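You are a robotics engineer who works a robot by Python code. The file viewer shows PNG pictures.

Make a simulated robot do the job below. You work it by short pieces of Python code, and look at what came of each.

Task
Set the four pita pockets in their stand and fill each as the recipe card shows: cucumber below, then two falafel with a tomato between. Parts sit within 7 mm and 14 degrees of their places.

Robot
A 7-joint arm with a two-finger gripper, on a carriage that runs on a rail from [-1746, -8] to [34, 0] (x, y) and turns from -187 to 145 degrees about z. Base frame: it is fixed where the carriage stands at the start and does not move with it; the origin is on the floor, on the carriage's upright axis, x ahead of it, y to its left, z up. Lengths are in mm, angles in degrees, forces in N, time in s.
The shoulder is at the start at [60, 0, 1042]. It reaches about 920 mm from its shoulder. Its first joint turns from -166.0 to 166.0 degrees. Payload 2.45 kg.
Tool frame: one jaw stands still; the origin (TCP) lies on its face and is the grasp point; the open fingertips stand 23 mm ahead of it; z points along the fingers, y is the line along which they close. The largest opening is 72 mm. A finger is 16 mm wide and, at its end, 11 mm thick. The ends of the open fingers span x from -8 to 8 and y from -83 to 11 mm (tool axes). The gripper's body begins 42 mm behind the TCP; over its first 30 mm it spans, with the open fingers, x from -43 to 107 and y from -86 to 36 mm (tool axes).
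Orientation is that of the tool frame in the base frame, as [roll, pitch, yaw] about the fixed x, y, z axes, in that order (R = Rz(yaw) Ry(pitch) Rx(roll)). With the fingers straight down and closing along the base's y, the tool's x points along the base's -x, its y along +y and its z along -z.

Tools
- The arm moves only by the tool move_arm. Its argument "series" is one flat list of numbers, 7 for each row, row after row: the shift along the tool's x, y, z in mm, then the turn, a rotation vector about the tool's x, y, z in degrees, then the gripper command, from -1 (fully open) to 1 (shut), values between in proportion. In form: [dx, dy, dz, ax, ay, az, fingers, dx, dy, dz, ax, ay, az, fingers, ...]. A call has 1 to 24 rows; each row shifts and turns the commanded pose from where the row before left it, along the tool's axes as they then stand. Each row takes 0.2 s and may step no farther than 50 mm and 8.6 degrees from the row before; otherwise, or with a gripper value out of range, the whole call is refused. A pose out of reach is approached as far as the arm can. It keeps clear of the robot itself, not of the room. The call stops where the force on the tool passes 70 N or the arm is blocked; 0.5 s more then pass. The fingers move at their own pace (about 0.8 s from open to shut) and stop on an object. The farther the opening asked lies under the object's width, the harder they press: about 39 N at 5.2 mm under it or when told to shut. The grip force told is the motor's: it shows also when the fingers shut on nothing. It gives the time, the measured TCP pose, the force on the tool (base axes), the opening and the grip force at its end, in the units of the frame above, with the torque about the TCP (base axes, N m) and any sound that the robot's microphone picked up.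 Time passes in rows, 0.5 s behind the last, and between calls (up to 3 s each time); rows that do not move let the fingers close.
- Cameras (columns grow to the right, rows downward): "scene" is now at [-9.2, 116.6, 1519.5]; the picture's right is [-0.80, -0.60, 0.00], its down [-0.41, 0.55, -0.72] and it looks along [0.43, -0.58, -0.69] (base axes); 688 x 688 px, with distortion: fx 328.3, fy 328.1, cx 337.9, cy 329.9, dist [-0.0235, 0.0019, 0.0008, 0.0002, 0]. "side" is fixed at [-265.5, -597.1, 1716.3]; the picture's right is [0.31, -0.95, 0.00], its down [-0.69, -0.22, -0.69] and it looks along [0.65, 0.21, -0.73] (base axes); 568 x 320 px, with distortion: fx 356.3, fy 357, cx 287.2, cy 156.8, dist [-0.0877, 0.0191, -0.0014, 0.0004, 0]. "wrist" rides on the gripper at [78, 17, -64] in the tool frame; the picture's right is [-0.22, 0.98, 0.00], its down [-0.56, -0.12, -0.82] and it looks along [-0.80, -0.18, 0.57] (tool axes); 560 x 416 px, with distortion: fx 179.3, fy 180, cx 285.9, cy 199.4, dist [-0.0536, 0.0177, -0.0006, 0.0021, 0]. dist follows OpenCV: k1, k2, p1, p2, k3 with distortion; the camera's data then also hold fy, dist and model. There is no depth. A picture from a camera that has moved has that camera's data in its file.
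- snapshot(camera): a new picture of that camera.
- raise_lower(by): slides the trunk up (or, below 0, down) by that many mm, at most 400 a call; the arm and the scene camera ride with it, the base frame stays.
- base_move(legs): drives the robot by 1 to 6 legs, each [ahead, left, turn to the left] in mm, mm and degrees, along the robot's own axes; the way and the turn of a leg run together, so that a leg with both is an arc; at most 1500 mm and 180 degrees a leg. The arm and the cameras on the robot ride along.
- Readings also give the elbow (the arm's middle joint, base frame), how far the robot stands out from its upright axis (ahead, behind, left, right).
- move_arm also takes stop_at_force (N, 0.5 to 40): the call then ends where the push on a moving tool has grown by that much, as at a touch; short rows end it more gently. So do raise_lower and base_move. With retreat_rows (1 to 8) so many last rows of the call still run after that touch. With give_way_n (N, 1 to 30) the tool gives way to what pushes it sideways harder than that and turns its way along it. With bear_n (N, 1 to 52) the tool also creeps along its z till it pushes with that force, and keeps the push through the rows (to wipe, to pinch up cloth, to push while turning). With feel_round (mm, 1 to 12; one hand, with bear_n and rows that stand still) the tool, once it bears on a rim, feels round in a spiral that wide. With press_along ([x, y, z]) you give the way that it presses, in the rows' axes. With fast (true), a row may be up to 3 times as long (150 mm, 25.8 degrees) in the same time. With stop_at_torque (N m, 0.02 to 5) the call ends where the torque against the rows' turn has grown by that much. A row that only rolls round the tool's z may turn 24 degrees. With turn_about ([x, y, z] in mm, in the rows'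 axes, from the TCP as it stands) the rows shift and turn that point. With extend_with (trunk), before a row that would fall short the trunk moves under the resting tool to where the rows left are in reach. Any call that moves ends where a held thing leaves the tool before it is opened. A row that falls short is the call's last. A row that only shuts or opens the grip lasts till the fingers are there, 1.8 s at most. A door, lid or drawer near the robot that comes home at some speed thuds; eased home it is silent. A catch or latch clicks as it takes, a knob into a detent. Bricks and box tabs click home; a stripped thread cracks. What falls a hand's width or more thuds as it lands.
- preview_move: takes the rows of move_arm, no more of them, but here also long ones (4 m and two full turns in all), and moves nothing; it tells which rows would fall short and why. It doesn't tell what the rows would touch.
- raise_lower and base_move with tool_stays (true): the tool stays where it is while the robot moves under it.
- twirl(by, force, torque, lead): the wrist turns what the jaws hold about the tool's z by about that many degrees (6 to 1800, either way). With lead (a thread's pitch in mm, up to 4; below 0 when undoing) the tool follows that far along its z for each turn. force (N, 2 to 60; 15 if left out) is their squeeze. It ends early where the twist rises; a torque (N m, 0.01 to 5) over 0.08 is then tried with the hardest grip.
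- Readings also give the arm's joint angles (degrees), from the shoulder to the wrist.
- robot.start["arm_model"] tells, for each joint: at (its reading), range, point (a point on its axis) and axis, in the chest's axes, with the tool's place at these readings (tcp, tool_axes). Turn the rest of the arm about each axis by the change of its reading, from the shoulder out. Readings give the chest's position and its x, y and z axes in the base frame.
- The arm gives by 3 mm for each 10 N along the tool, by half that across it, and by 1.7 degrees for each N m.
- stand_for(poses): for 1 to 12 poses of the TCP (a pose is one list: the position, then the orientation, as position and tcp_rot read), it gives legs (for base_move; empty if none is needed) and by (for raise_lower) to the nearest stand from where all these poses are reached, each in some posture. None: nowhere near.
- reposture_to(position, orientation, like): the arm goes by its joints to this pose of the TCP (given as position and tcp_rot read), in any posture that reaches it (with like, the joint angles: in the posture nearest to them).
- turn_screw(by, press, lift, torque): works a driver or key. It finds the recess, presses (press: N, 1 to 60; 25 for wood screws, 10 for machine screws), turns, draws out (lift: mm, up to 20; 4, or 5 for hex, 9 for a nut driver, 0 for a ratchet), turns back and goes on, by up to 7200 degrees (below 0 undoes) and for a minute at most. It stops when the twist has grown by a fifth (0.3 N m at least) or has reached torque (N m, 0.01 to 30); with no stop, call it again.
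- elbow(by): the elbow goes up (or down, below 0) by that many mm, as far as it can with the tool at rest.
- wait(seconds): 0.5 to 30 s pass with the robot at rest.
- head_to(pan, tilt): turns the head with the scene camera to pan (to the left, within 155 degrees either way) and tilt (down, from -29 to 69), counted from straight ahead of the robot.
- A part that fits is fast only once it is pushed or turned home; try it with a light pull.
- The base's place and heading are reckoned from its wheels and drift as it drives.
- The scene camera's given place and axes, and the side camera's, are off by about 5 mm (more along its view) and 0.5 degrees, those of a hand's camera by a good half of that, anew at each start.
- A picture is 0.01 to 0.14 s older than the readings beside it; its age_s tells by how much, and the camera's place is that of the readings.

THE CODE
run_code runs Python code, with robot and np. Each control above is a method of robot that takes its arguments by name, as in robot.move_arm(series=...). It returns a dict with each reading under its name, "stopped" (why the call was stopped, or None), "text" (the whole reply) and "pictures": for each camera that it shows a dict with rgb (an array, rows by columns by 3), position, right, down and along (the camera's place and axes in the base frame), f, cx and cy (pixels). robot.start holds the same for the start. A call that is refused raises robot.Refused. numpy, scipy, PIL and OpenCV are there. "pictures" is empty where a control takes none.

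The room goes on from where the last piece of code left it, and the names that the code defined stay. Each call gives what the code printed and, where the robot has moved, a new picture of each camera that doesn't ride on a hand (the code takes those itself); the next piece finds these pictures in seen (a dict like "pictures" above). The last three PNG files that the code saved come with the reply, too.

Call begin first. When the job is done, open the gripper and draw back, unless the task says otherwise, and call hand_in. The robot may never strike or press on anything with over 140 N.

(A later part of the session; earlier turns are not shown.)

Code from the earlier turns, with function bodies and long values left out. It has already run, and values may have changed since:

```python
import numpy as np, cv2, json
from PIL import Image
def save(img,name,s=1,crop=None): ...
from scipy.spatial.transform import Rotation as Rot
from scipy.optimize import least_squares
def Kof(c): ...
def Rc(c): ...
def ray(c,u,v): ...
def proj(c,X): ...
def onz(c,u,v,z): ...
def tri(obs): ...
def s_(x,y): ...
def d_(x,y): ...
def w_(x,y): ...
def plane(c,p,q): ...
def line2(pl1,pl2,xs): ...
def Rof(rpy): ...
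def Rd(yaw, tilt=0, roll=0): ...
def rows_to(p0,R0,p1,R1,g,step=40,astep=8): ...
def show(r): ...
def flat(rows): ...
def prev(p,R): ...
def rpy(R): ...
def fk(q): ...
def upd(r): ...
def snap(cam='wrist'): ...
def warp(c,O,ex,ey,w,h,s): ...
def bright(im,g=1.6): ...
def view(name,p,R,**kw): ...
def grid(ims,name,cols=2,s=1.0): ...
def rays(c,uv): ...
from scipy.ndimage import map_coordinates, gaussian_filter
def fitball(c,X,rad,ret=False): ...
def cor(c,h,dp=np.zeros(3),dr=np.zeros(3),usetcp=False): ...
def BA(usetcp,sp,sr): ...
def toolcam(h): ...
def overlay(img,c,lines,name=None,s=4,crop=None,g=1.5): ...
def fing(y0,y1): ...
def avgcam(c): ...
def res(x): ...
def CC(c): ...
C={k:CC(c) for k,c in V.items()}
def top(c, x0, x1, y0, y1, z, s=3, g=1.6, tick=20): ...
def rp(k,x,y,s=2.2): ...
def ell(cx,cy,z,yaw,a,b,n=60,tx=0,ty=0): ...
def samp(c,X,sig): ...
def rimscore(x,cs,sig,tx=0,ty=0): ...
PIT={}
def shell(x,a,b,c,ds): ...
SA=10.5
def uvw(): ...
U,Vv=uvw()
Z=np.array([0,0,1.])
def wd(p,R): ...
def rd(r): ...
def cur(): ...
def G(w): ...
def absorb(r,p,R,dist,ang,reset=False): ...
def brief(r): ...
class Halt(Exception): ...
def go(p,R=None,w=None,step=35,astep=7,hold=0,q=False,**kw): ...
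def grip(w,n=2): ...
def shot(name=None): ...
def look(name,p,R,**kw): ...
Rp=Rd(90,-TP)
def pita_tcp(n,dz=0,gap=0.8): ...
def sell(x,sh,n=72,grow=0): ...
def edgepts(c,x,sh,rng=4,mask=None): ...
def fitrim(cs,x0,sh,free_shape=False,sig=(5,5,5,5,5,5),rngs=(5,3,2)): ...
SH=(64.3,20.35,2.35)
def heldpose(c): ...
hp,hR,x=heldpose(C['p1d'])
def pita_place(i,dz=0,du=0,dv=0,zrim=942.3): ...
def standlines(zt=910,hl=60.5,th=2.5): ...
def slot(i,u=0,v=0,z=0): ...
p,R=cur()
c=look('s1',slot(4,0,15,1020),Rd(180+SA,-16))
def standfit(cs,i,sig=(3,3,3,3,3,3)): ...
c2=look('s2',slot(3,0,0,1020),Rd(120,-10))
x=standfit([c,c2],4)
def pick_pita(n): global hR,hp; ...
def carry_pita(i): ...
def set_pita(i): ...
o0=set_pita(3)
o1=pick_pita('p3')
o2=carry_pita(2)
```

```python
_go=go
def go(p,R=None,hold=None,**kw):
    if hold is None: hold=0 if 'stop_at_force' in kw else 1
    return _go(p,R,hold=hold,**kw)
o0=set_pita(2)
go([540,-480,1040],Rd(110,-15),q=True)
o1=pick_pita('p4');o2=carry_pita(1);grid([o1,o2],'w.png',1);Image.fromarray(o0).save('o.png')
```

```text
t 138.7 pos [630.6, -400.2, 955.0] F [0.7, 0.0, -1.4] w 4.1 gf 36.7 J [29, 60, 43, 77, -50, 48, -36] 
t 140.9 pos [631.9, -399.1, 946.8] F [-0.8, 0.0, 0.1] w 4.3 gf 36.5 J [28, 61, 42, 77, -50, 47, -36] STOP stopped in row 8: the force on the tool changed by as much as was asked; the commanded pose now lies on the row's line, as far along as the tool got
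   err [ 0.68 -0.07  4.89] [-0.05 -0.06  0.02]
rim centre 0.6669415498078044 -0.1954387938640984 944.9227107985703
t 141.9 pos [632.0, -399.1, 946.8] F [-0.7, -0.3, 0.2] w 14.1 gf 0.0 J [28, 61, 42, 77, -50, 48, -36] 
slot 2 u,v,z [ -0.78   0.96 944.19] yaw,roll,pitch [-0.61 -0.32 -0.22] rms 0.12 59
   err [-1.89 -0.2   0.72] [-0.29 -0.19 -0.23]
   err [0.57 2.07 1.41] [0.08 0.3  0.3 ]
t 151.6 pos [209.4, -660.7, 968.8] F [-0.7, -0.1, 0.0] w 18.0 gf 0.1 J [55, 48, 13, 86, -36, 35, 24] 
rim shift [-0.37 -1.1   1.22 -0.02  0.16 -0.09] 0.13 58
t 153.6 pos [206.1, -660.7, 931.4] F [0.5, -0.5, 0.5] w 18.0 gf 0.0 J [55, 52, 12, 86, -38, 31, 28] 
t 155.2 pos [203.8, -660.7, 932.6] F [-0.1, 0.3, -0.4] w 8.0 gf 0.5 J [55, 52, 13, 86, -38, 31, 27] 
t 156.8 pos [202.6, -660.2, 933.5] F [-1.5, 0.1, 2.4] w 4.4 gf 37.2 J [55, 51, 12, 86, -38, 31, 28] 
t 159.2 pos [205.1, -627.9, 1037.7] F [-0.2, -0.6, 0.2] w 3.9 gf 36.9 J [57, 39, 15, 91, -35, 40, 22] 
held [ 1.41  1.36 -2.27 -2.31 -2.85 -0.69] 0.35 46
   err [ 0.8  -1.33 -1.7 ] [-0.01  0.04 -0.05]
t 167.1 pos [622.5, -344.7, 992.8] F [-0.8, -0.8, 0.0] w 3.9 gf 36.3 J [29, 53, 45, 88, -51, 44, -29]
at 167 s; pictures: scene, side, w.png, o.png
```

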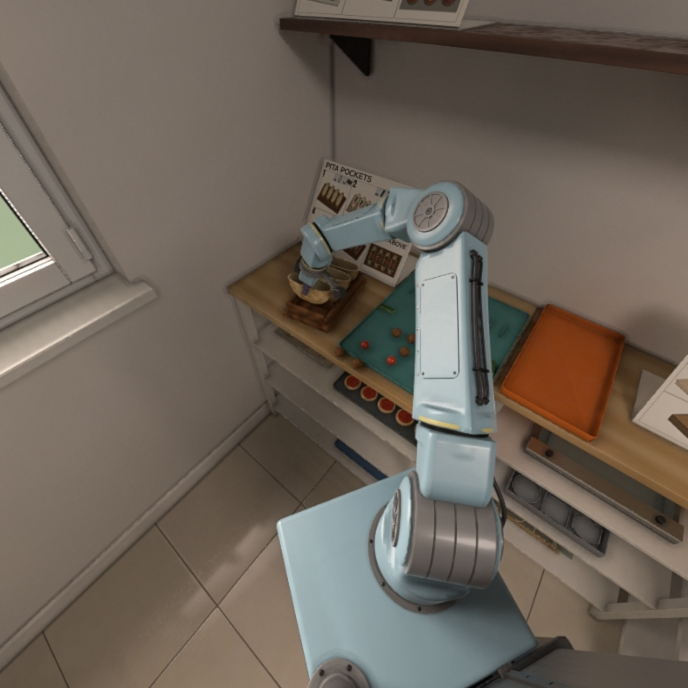

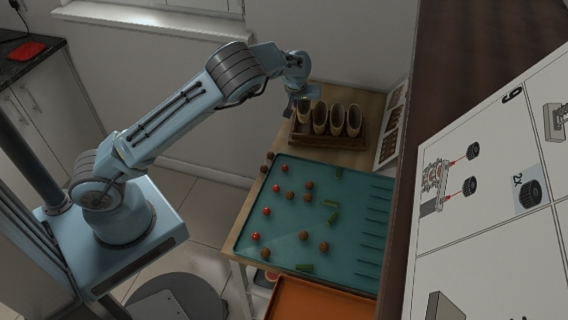

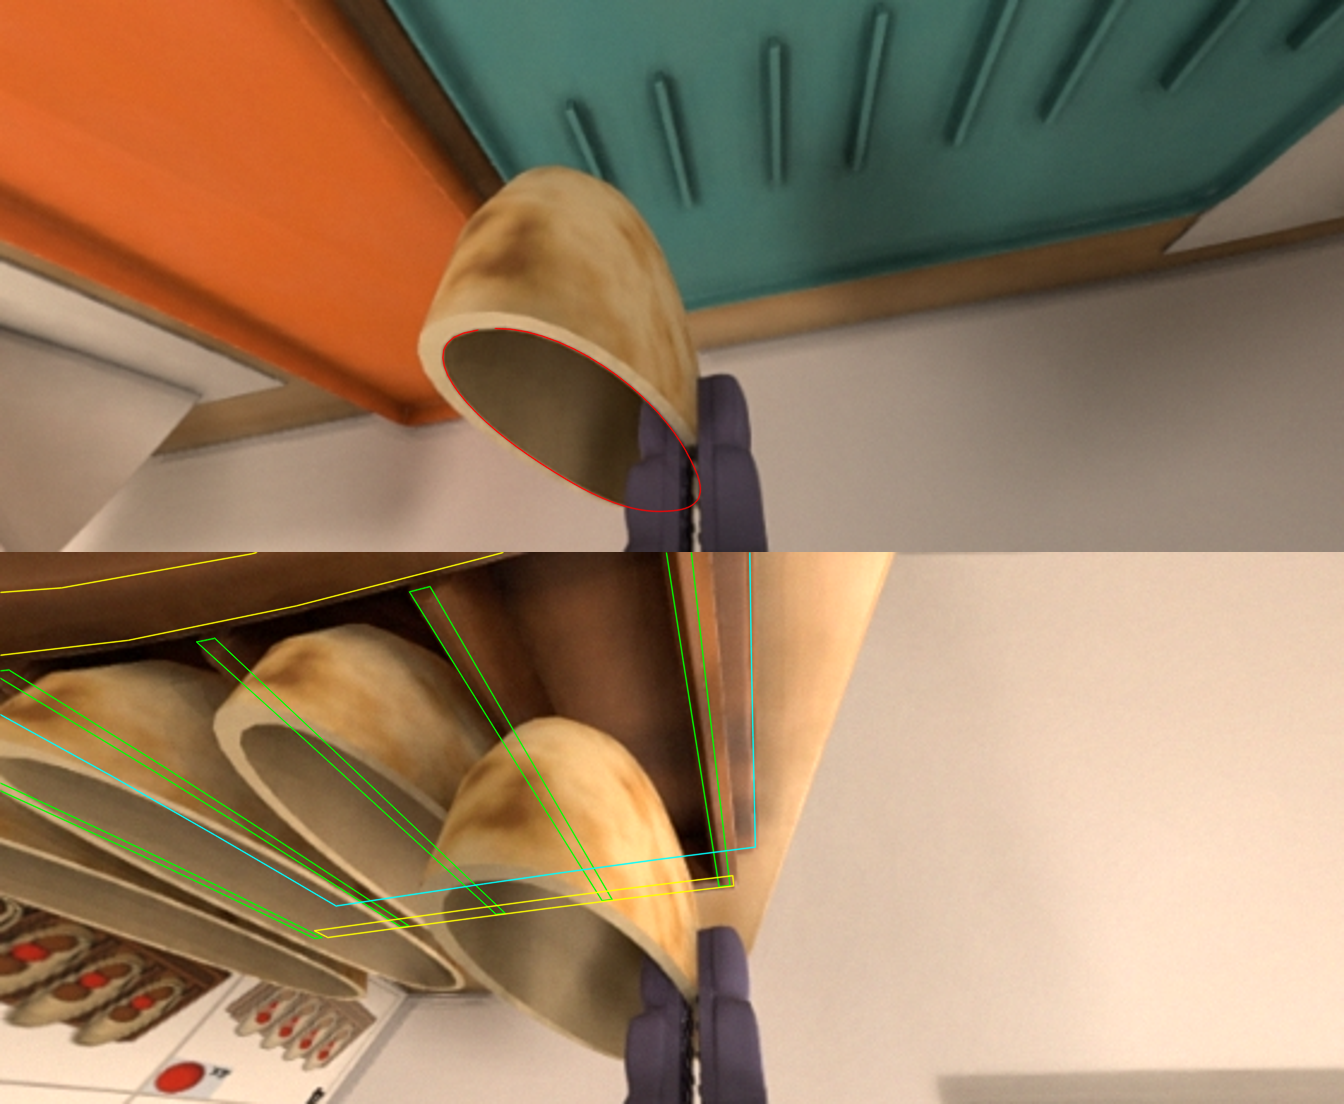

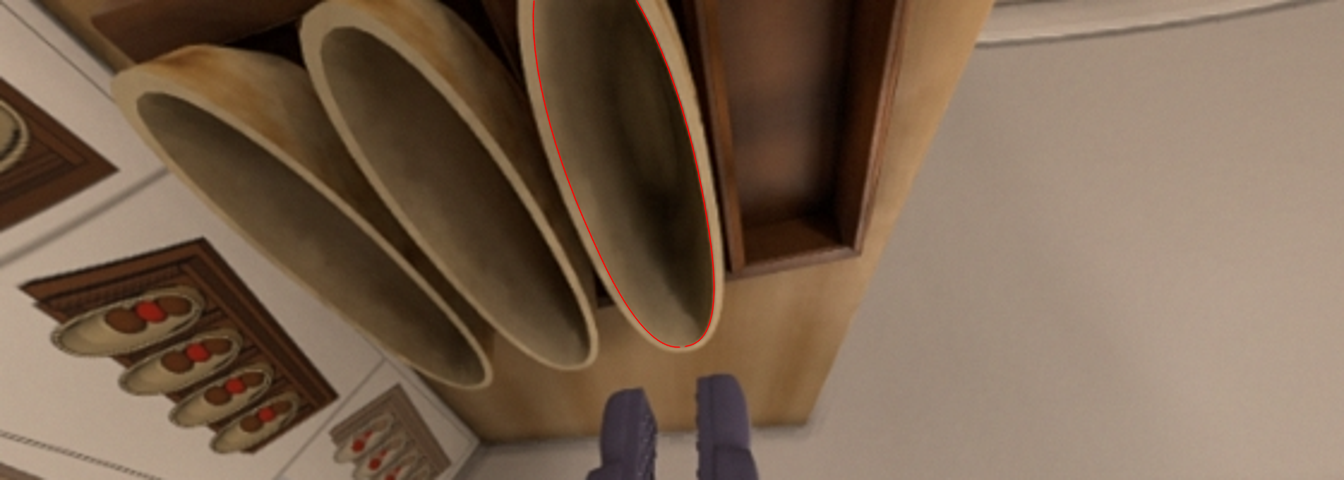

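```python
o0=set_pita(1)
ca=look('A1',slot(2,0,-20,1060),Rd(180+SA,-6))
cb=look('A2',slot(2,0,0,1040),Rd(100+SA,-3))
cc=look('A3',slot(3,0,10,1030),Rd(10+SA,22))
PP={}
for i in (1,2,3,4): PP[i]=standfit([ca,cb,cc],i)
grid([overlay(k['rgb'],k,[(sell(x,SH),(255,0,0)) for x in PP.values()],None,2.2,(0,0,560,220)) for k in (ca,cb,cc)],'w.png',1)
```

```text
t 168.9 pos [619.9, -342.5, 958.2] F [-0.2, -0.3, -0.7] w 3.9 gf 36.5 J [28, 56, 43, 89, -52, 40, -26] 
t 171.3 pos [619.9, -342.0, 949.1] F [-0.3, 0.0, 0.2] w 3.9 gf 36.3 J [28, 56, 42, 89, -52, 39, -25] STOP stopped in row 9: the force on the tool changed by as much as was asked; the commanded pose now lies on the row's line, as far along as the tool got
   err [-1.04  1.34  5.23] [ 0.09 -0.14  0.18]
rim centre -0.694379192538874 1.5291340944810579 945.2178336024915
t 172.3 pos [619.9, -342.0, 949.1] F [0.4, -0.2, 0.4] w 14.0 gf 0.0 J [28, 56, 42, 89, -52, 39, -25] 
slot 1 u,v,z [  1.77   0.18 944.56] yaw,roll,pitch [ 1.51 -0.27  0.01] rms 0.15 64
t 176.4 pos [644.0, -441.4, 1060.0] F [1.0, -0.1, 0.4] w 14.0 gf 0.0 J [19, 60, 36, 48, -54, 87, -59] 
t 179.4 pos [643.0, -420.4, 1039.9] F [0.3, 1.1, -0.6] w 14.0 gf 0.0 J [13, 57, 23, 54, -46, 82, 22] 
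t 182.8 pos [650.4, -464.5, 1030.3] F [-0.7, 1.0, 0.7] w 14.0 gf 0.0 J [19, 59, 19, 52, -16, 69, 98] 
slot 1 u,v,z [  1.43   0.62 945.62] yaw,roll,pitch [ 1.66 -0.92  0.16] rms 0.36 167
slot 2 u,v,z [ -0.19   0.87 945.53] yaw,roll,pitch [-0.49  0.63 -0.25] rms 0.35 184
slot 3 u,v,z [ -0.79   0.79 945.4 ] yaw,roll,pitch [-0.02  1.03  0.17] rms 0.44 190
slot 4 u,v,z [ -0.53   0.32 945.53] yaw,roll,pitch [-0.26  0.58  0.19] rms 0.41 190
at 183 s; pictures: scene, side, w.png
```

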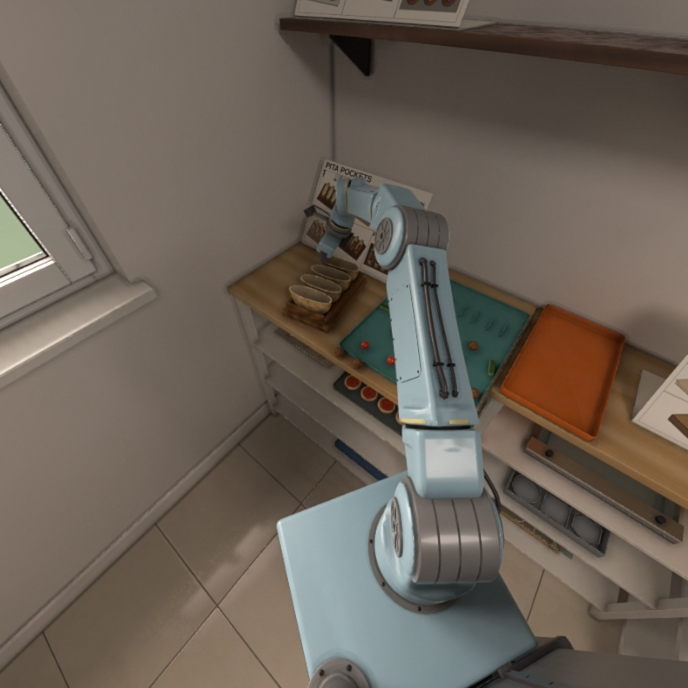

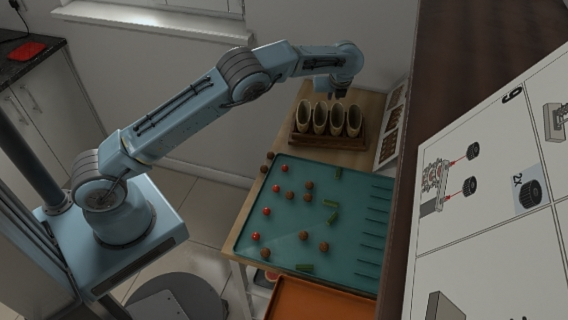

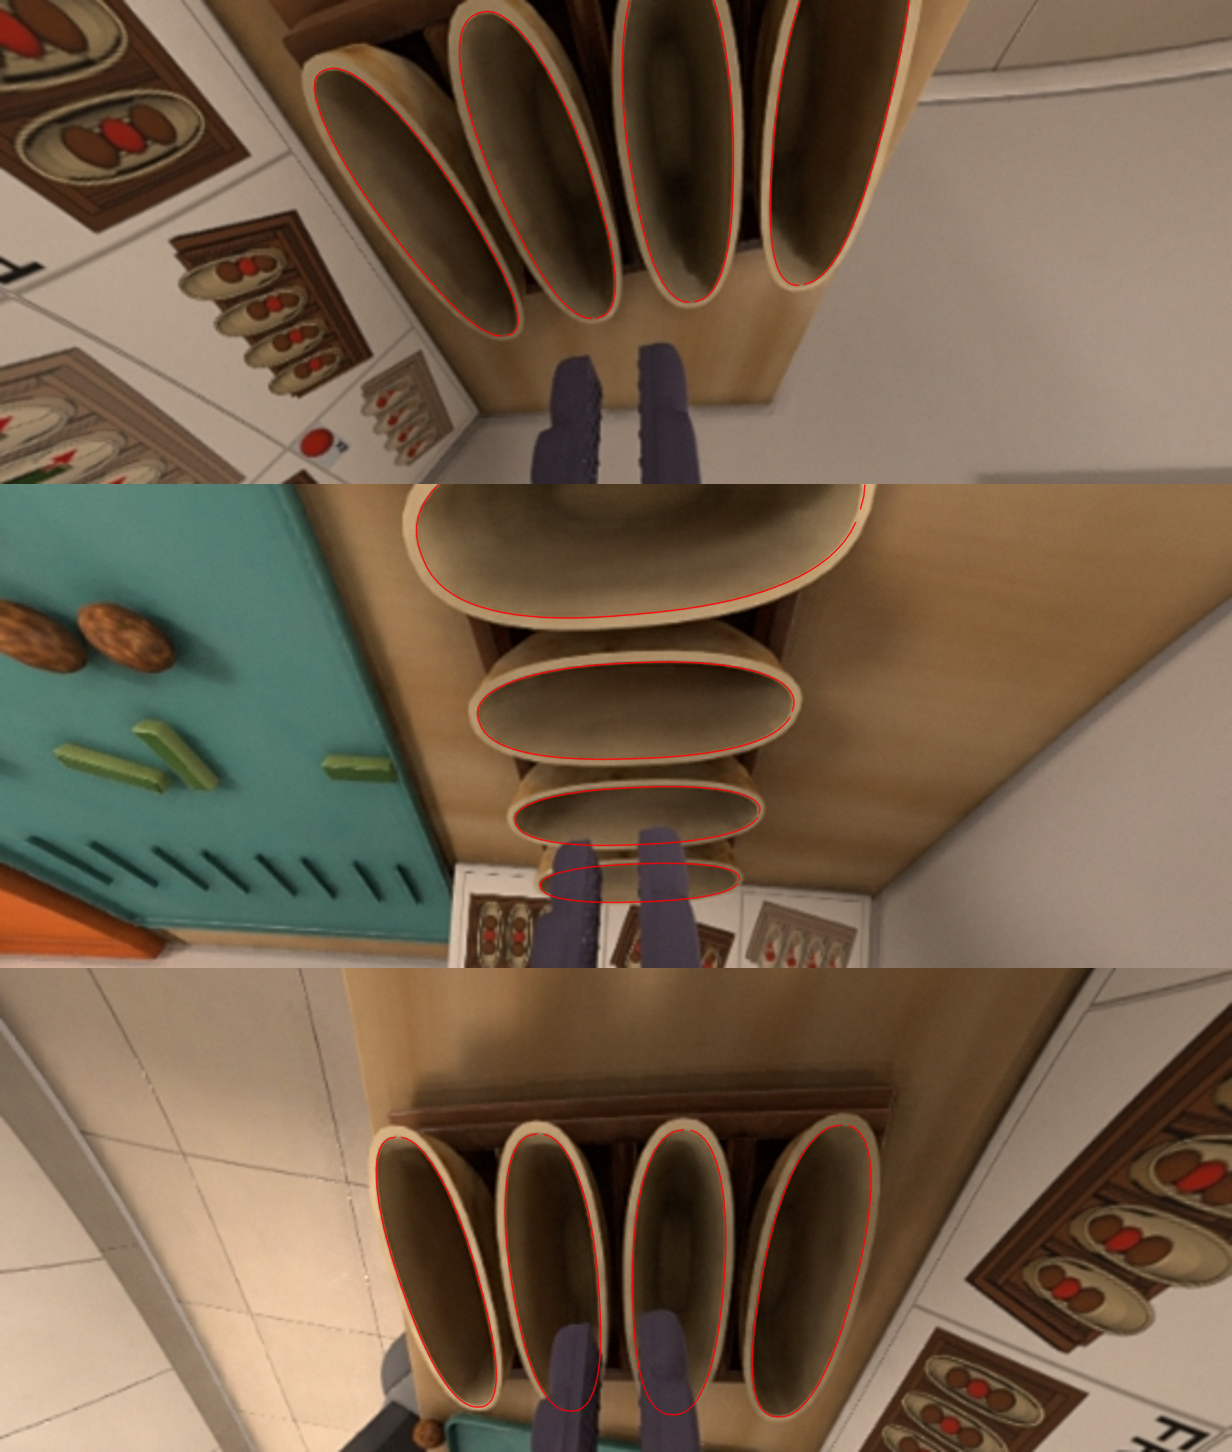

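```python
ey=np.array([0,0.5,-0.866]);O=np.array([940,-785,1130.])+ey*190+[-285,0,0]
grid([bright(warp(C[k],O,[-1,0,0],ey,140,100,6),1.7) for k in ('p1a','p1d','w3','p1e')],'c.png',2)
def shell2(x,prof,col=(255,0,0)):
    Ro=Rot.from_euler('xyz',[x[4],x[5],x[3]],degrees=True).as_matrix();L=[]
    for d,a,b in prof:
        y=np.array(x,float);y[:3]-=Ro[:,2]*d;q=sell(y,(a,b,2.35));L.append((np.vstack([q,q[:1]]),col))
    return L
prof=[(d,68.6*np.sqrt(1-(d/73)**2),24.8*np.sqrt(1-(d/78)**2)) for d in (0,15,30,45,55,62,66)];print(np.array(prof))
xs=[np.r_[348.92,-666.02,928.7,90.19,0,0],np.r_[433.6,-665.7,928.7,90.1,0,0]]
o1=overlay(C['l']['rgb'],C['l'],shell2(xs[0],prof)+shell2(xs[1],prof),None,4,(360,10,560,190),1.8)
o2=overlay(C['k']['rgb'],C['k'],shell2(xs[0],prof),None,5,(220,80,380,224),1.8)
o3=overlay(C['g']['rgb'],C['g'],shell2(xs[0],prof)+shell2(xs[1],prof),None,4,(0,120,200,300),1.8)
o4=overlay(C['p1a']['rgb'],C['p1a'],shell2(xs[0]-[.7,0,0,0,0,0],prof),None,4,(30,40,230,220),1.8)
grid([o1,o2,o3,o4],'w.png',2)
```

```text
[[ 0.   68.6  24.8 ]
 [15.   67.14 24.34]
 [30.   62.54 22.89]
 [45.   54.02 20.26]
 [55.   45.11 17.59]
 [62.   36.21 15.05]
 [66.   29.31 13.22]]
at 183 s; pictures: c.png, w.png
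```

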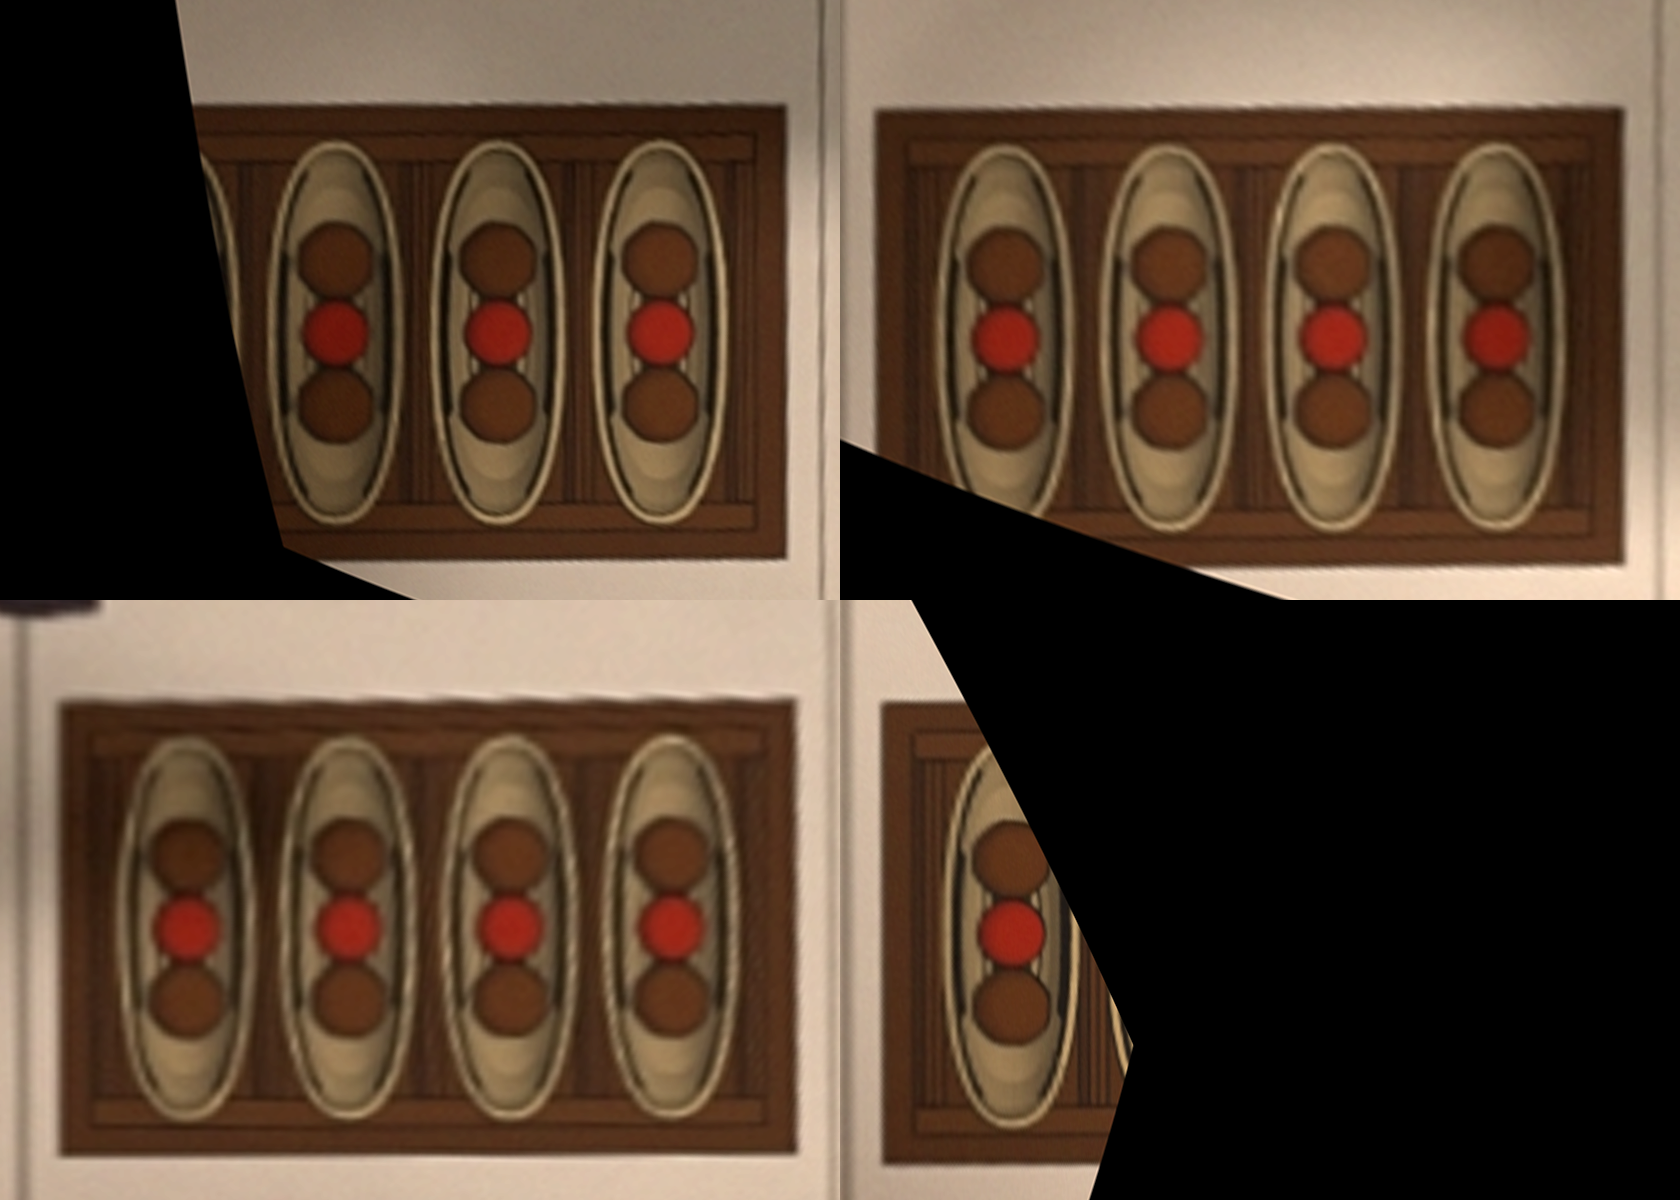

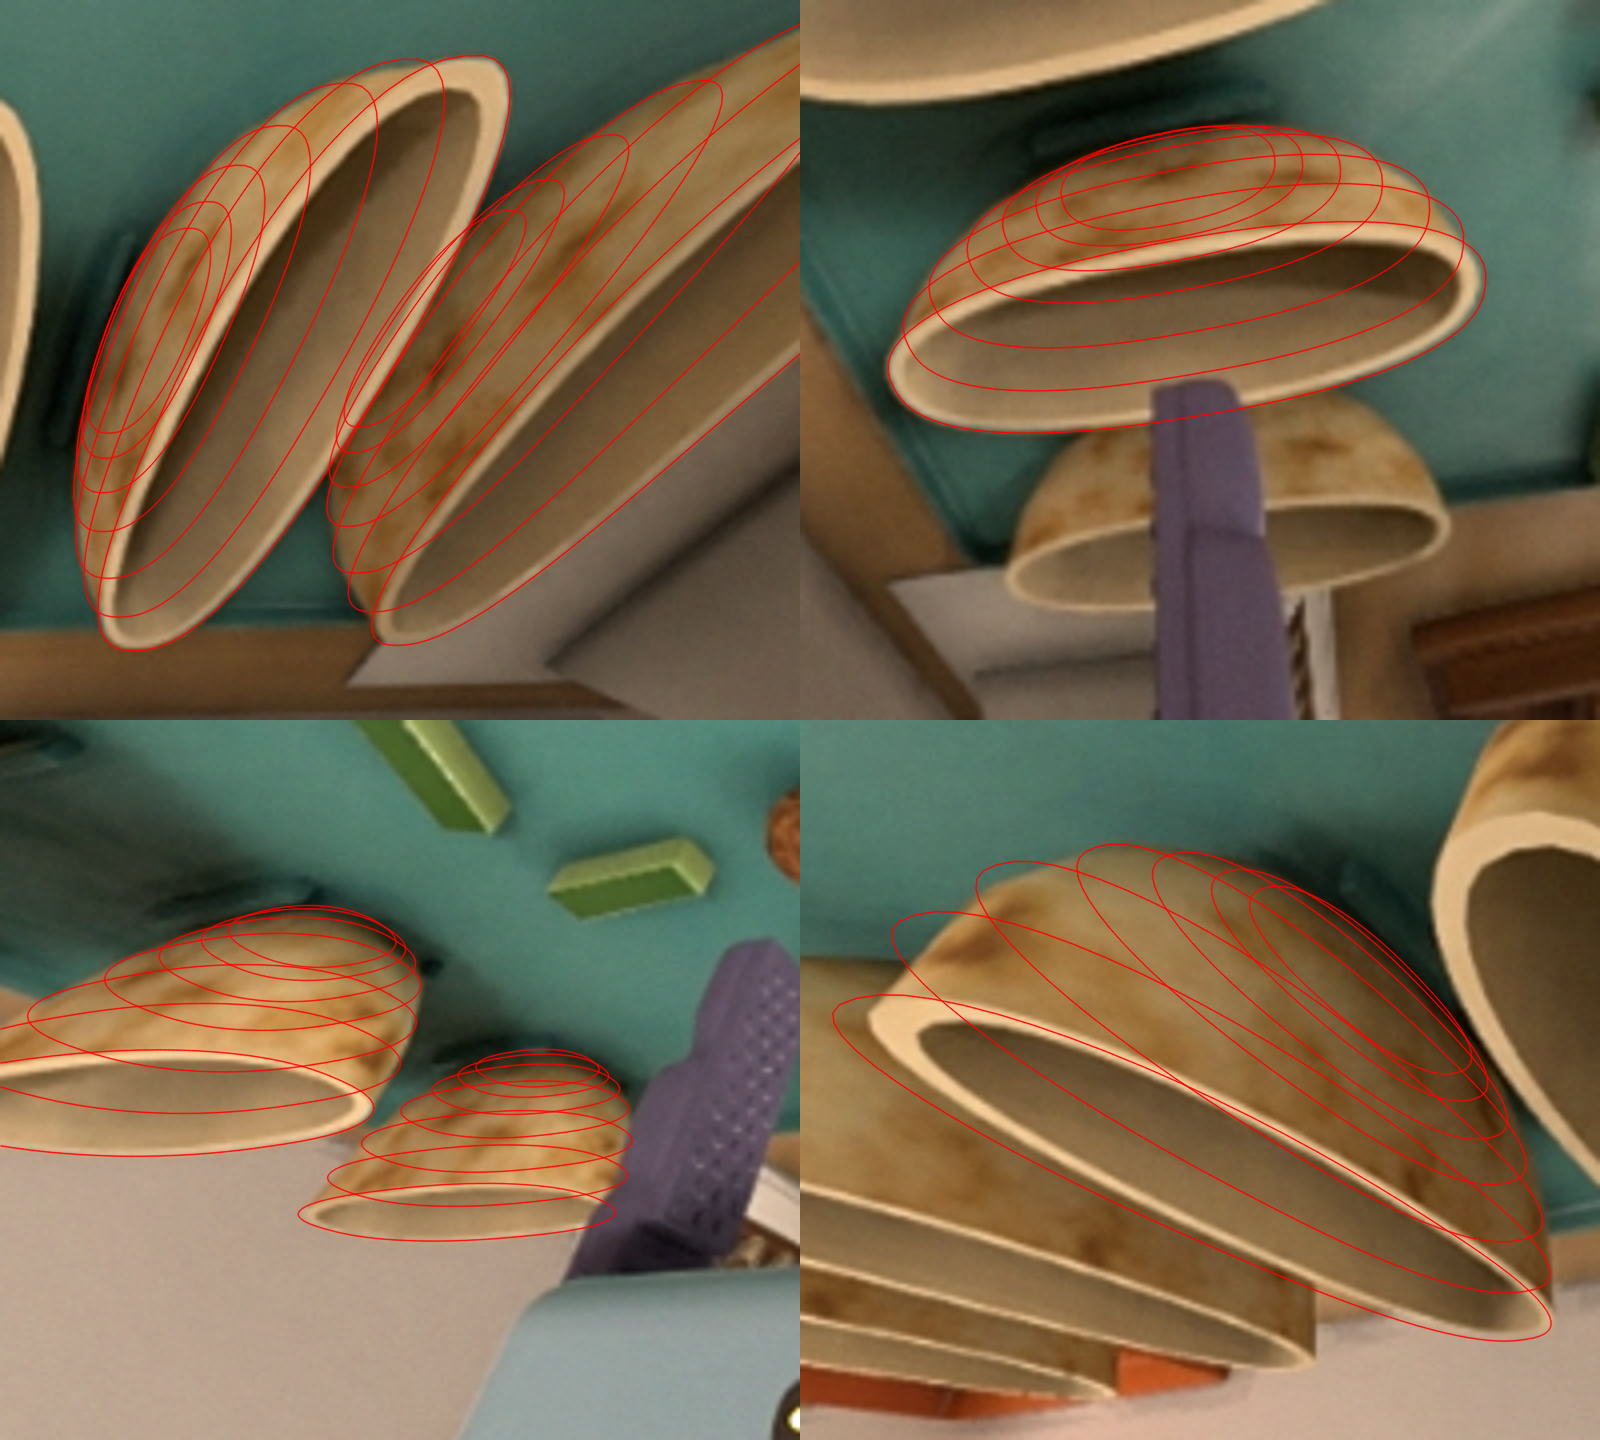

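```python
go([520,-470,1030],Rd(90,0),w=58,q=True)
look('K1',[450,-540,960],Rd(100,0));look('K2',[340,-545,960],Rd(100,0));look('K3',[160,-510,960],Rd(100,0))
look('K4',[160,-500,960],Rd(170,0));look('K5',[335,-545,960],Rd(180,0));look('K6',[480,-535,975],Rd(180,0))
grid([bright(C['K%d'%i]['rgb'][:220],1.3) for i in range(1,7)],'w.png',2,1.45)
```

```text
t 187.0 pos [448.7, -542.0, 959.1] F [-0.3, -0.3, 0.0] w 58.4 gf 0.1 J [37, 56, 26, 74, -44, 64, 25] 
t 188.3 pos [339.9, -543.3, 957.8] F [0.2, 0.4, -0.4] w 58.4 gf 0.1 J [49, 50, 27, 89, -43, 55, 23] 
t 190.0 pos [162.1, -510.2, 961.0] F [0.2, -0.2, 0.0] w 58.4 gf 0.0 J [69, 41, 27, 109, -41, 42, 14] 
t 192.8 pos [159.0, -502.1, 959.5] F [-0.6, 0.0, 0.1] w 58.4 gf 0.0 J [79, 44, 41, 111, -57, 48, -44] 
t 194.5 pos [333.3, -543.1, 961.1] F [-0.2, -0.9, -0.2] w 58.4 gf 0.0 J [58, 53, 41, 90, -58, 61, -49] 
t 196.2 pos [480.3, -536.2, 975.3] F [1.3, -0.5, -0.3] w 58.4 gf 0.0 J [40, 60, 40, 68, -60, 75, -49]
at 196 s; pictures: scene, side, w.png
```

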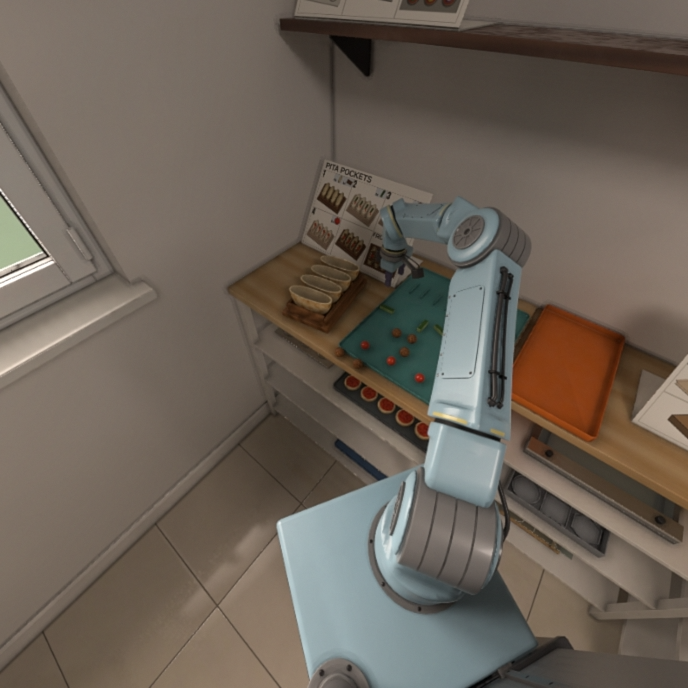

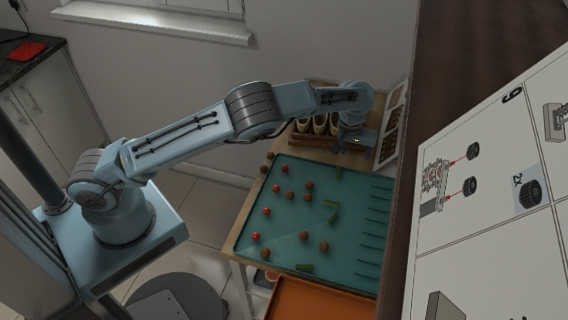

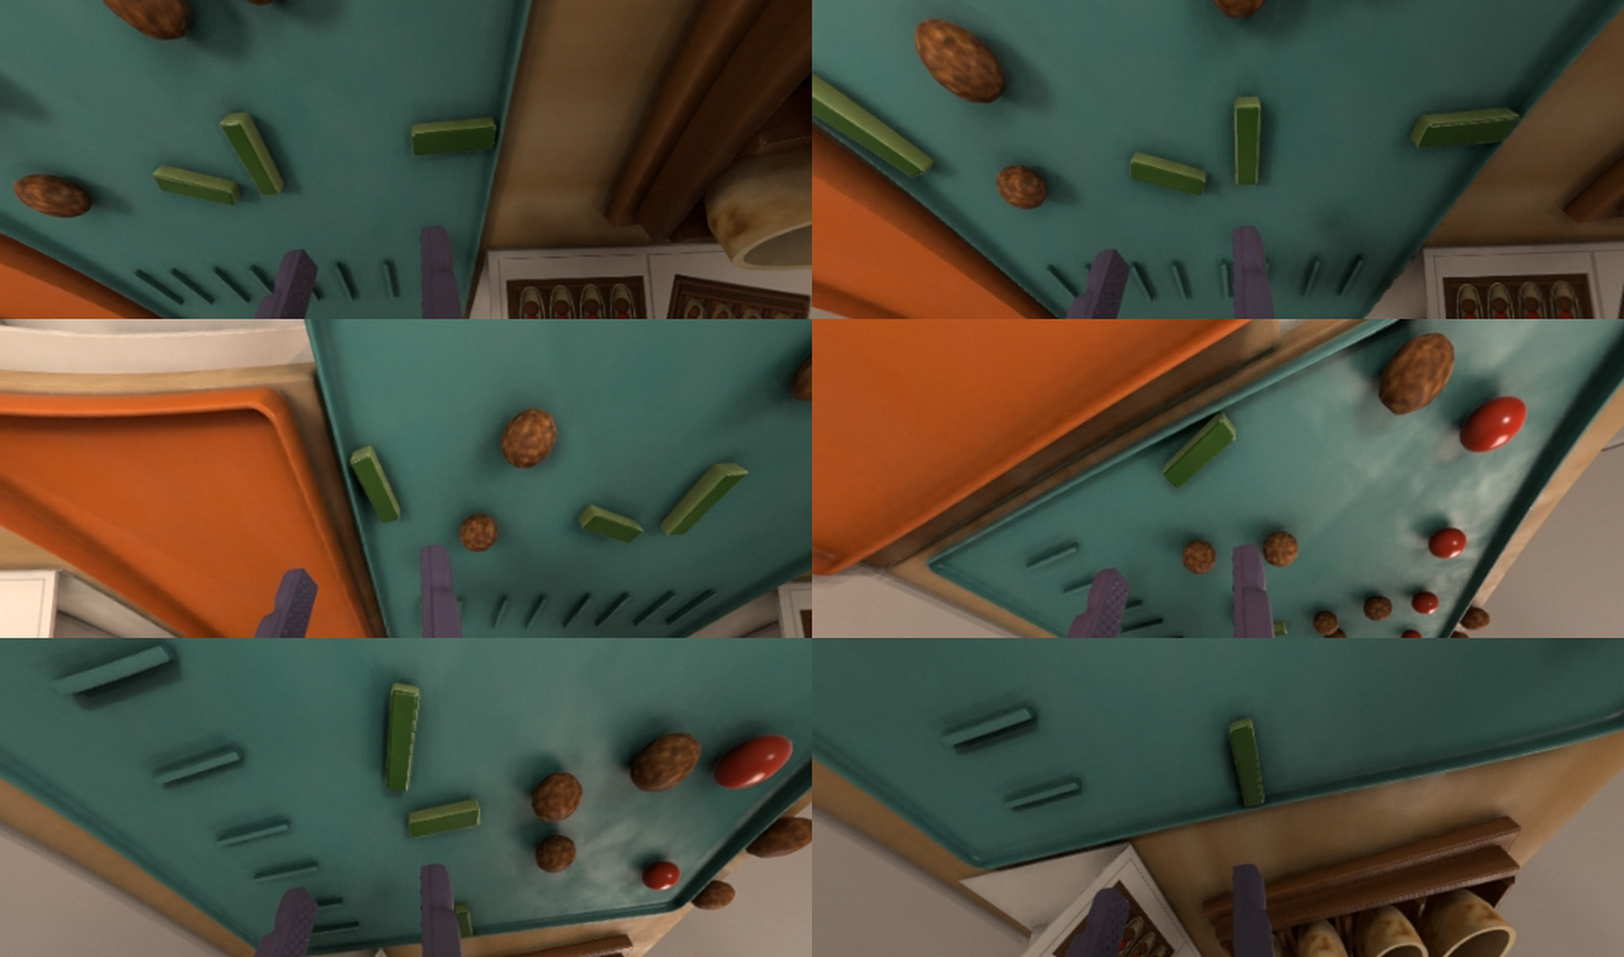

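```python
from scipy.spatial import ConvexHull
def boxpts(x,dim):
    s=np.array([[i,j,k] for i in(-1,1) for j in(-1,1) for k in(-1,1)])*np.array(dim)/2
    return s@Rot.from_euler('xyz',[x[4],x[5],x[3]],degrees=True).as_matrix().T+x[:3]
def boxlines(x,dim,col=(255,0,0)):
    Pn=boxpts(x,dim);return [([Pn[a],Pn[b]],col) for a in range(8) for b in range(a) if bin(a^b).count('1')==1]
def fitbox(cs,x0,dim,sig=(4,4,2,8,.1,.1,2,2,2),rngs=(6,4,2.5),feat=None):
    z=np.r_[x0,dim].astype(float);z0=z.copy()
    for rng in rngs:
        E=[]
        for c in cs:
            im=c['rgb'].astype(float);f=gaussian_filter(feat(im) if feat else (im[...,1]-im[...,2])/(im[...,1]+15)*100,0.5)
            uv=proj(c,boxpts(z[:6],z[6:]));h=ConvexHull(uv).vertices;e=[]
            for a,b in zip(h,np.roll(h,-1)):
                d=uv[b]-uv[a];L=np.linalg.norm(d);n=np.array([d[1],-d[0]])/L
                for t in np.linspace(.2,.8,max(2,int(L/3))):
                    ss=np.arange(-rng,rng+.01,.2);q=uv[a]+t*d+ss[:,None]*n
                    if q.min()<1 or q[:,0].max()>558: continue
                    v=map_coordinates(f,[q[:,1],q[:,0]],order=3);g=-np.gradient(v,.2);j=np.argmax(g)
                    if 0<j<len(ss)-1 and g[j]>4:e.append((a,b,t,q[j],n))
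            E.append(e)
        def res(z):
            r=[]
            for c,e in zip(cs,E):
                uv=proj(c,boxpts(z[:6],z[6:]));r+=[(uv[a]*(1-t)+uv[b]*t-q)@n/.4 for a,b,t,q,n in e]
            return np.r_[r,(z-z0)/np.array(sig)]
        s=least_squares(res,z,loss='soft_l1');z=s.x
    return z,np.sqrt(np.mean(s.fun[:-9]**2))*.4,len(s.fun)-9
p4a=onz(C['K3'],361/1.45,(456-319)/1.45,874);p4b=onz(C['K3'],386/1.45,(520-319)/1.45,874);print(p4a,p4b)
d=p4a-p4b
CU={}
for n,x0,ks in (('c1',[468,-526,868,3],['K1','K2','K6']),('c2',[348,-532,868,90],['K1','K2','K5','K3']),('c3',[298,-548,868,-21],['K1','K2','K5','K3']),('c4',[*((p4a+p4b)/2)[:2],868,np.degrees(np.arctan2(d[1],d[0]))],['K3','K4'])):
    z,e,m=fitbox([C[k] for k in ks],np.r_[x0,0,0],(45,12,12));CU[n]=z;print(n,z,e,m)
L=sum([boxlines(z[:6],z[6:]) for z in CU.values()],[])
grid([overlay(C['K1']['rgb'],C['K1'],L,None,7,(270,50,370,130)),overlay(C['K6']['rgb'],C['K6'],L,None,7,(250,50,350,130)),overlay(C['K2']['rgb'],C['K2'],L,None,7,(215,60,315,140)),overlay(C['K4']['rgb'],C['K4'],L,None,7,(220,50,320,130))],'w.png',2)
```

```text
[ 128.44 -490.34  874.  ] [ 137.03 -533.62  874.  ]
c1 [ 467.39 -524.65  870.52    0.62   -0.05    0.05   46.25   13.13    9.32] 1.1697211866723138 153
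c2 [ 348.63 -531.22  868.34   90.46   -0.06   -0.02   44.37   11.29   13.03] 0.5115900752981579 181
c3 [ 299.2  -547.62  868.5   -20.74    0.03    0.02   45.44   11.69   11.82] 0.8545554806748591 178
c4 [ 132.28 -510.84  873.28  108.27    4.64   -0.     42.83    9.66   16.66] 0.8538488443236274 84
at 196 s; pictures: w.png
```

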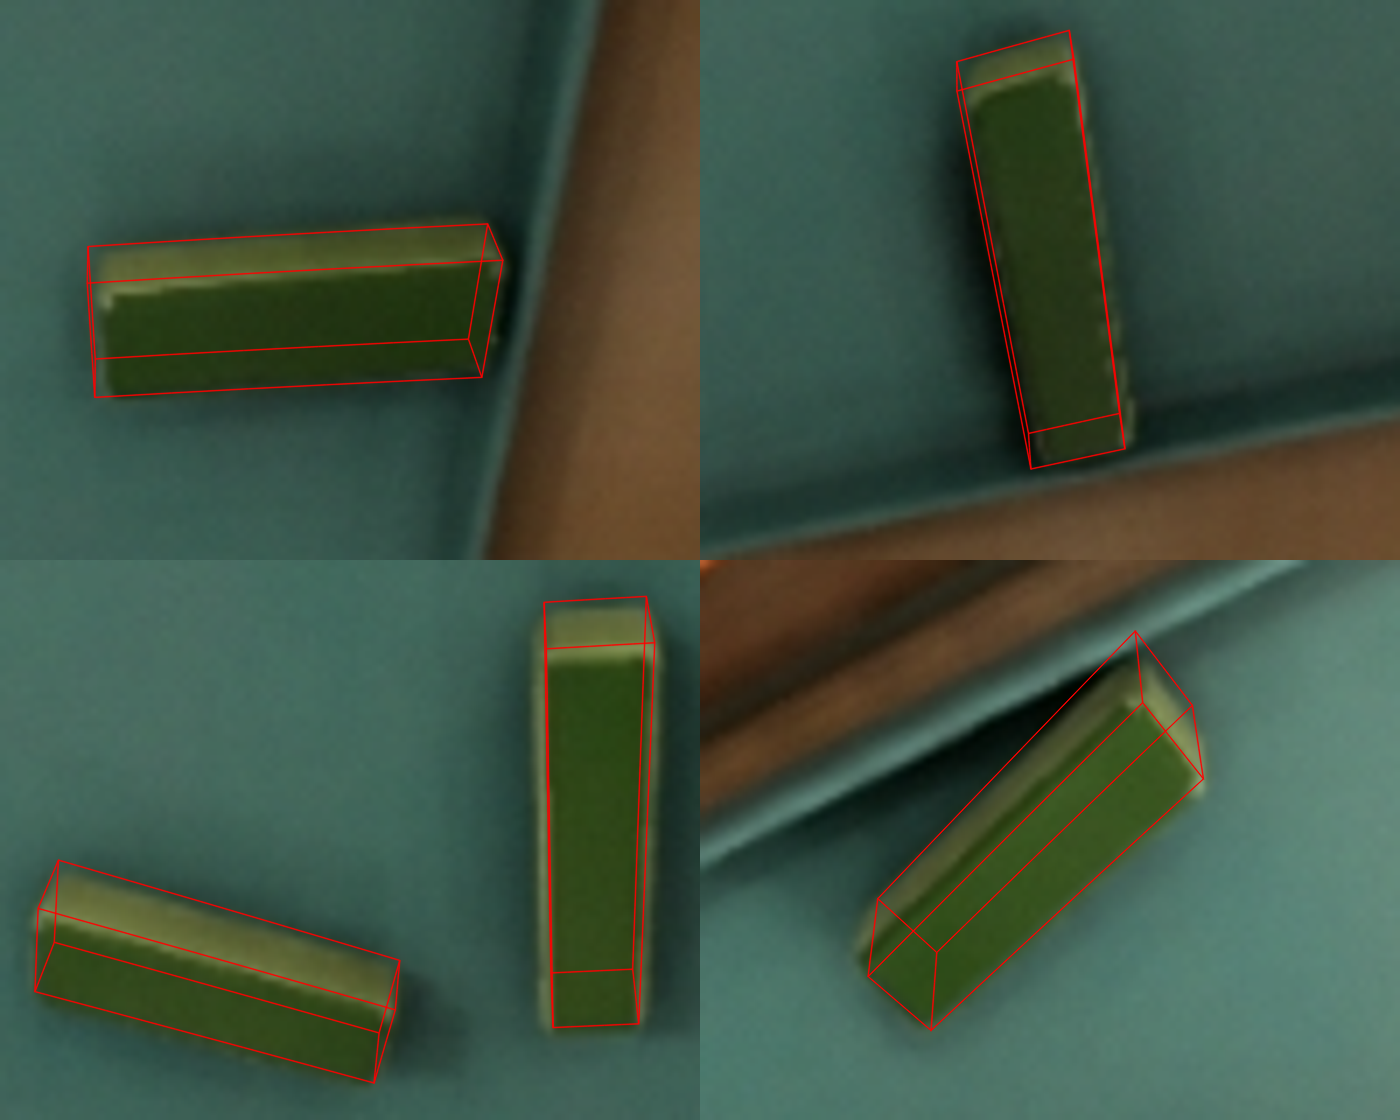

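```python
grid([top(C['K1'],430,510,-560,-490,874.5,8,1.8,10),top(C['K6'],430,510,-560,-490,874.5,8,2.2,10),top(C['K3'],100,180,-545,-475,874.5,8,1.8,10),top(C['K4'],100,180,-545,-475,874.5,8,1.8,10)],'g.png',2)
go([400,-560,930],Rd(180,0),q=True)
go([400,-560,895],q=True)
r=go([400,-560,880],step=1,stop_at_force=2);print(cur()[0][2]-23, r['position'][2]-23,r['moment'])
go([400,-560,930],q=True)
```

```text
t 200.8 pos [399.4, -559.9, 887.8] F [0.4, 0.3, 0.1] w 58.4 gf 0.0 J [49, 65, 38, 77, -62, 61, -46] STOP stopped in row 11: the force on the tool changed by as much as was asked; the commanded pose now lies on the row's line, as far along as the tool got
   err [-0.6  0.1  7.8] [ 0.   -0.   -0.04]
864.795712358203 864.8 [0.02, 0.04, -0.01]
at 202 s; pictures: scene, side, g.png
```

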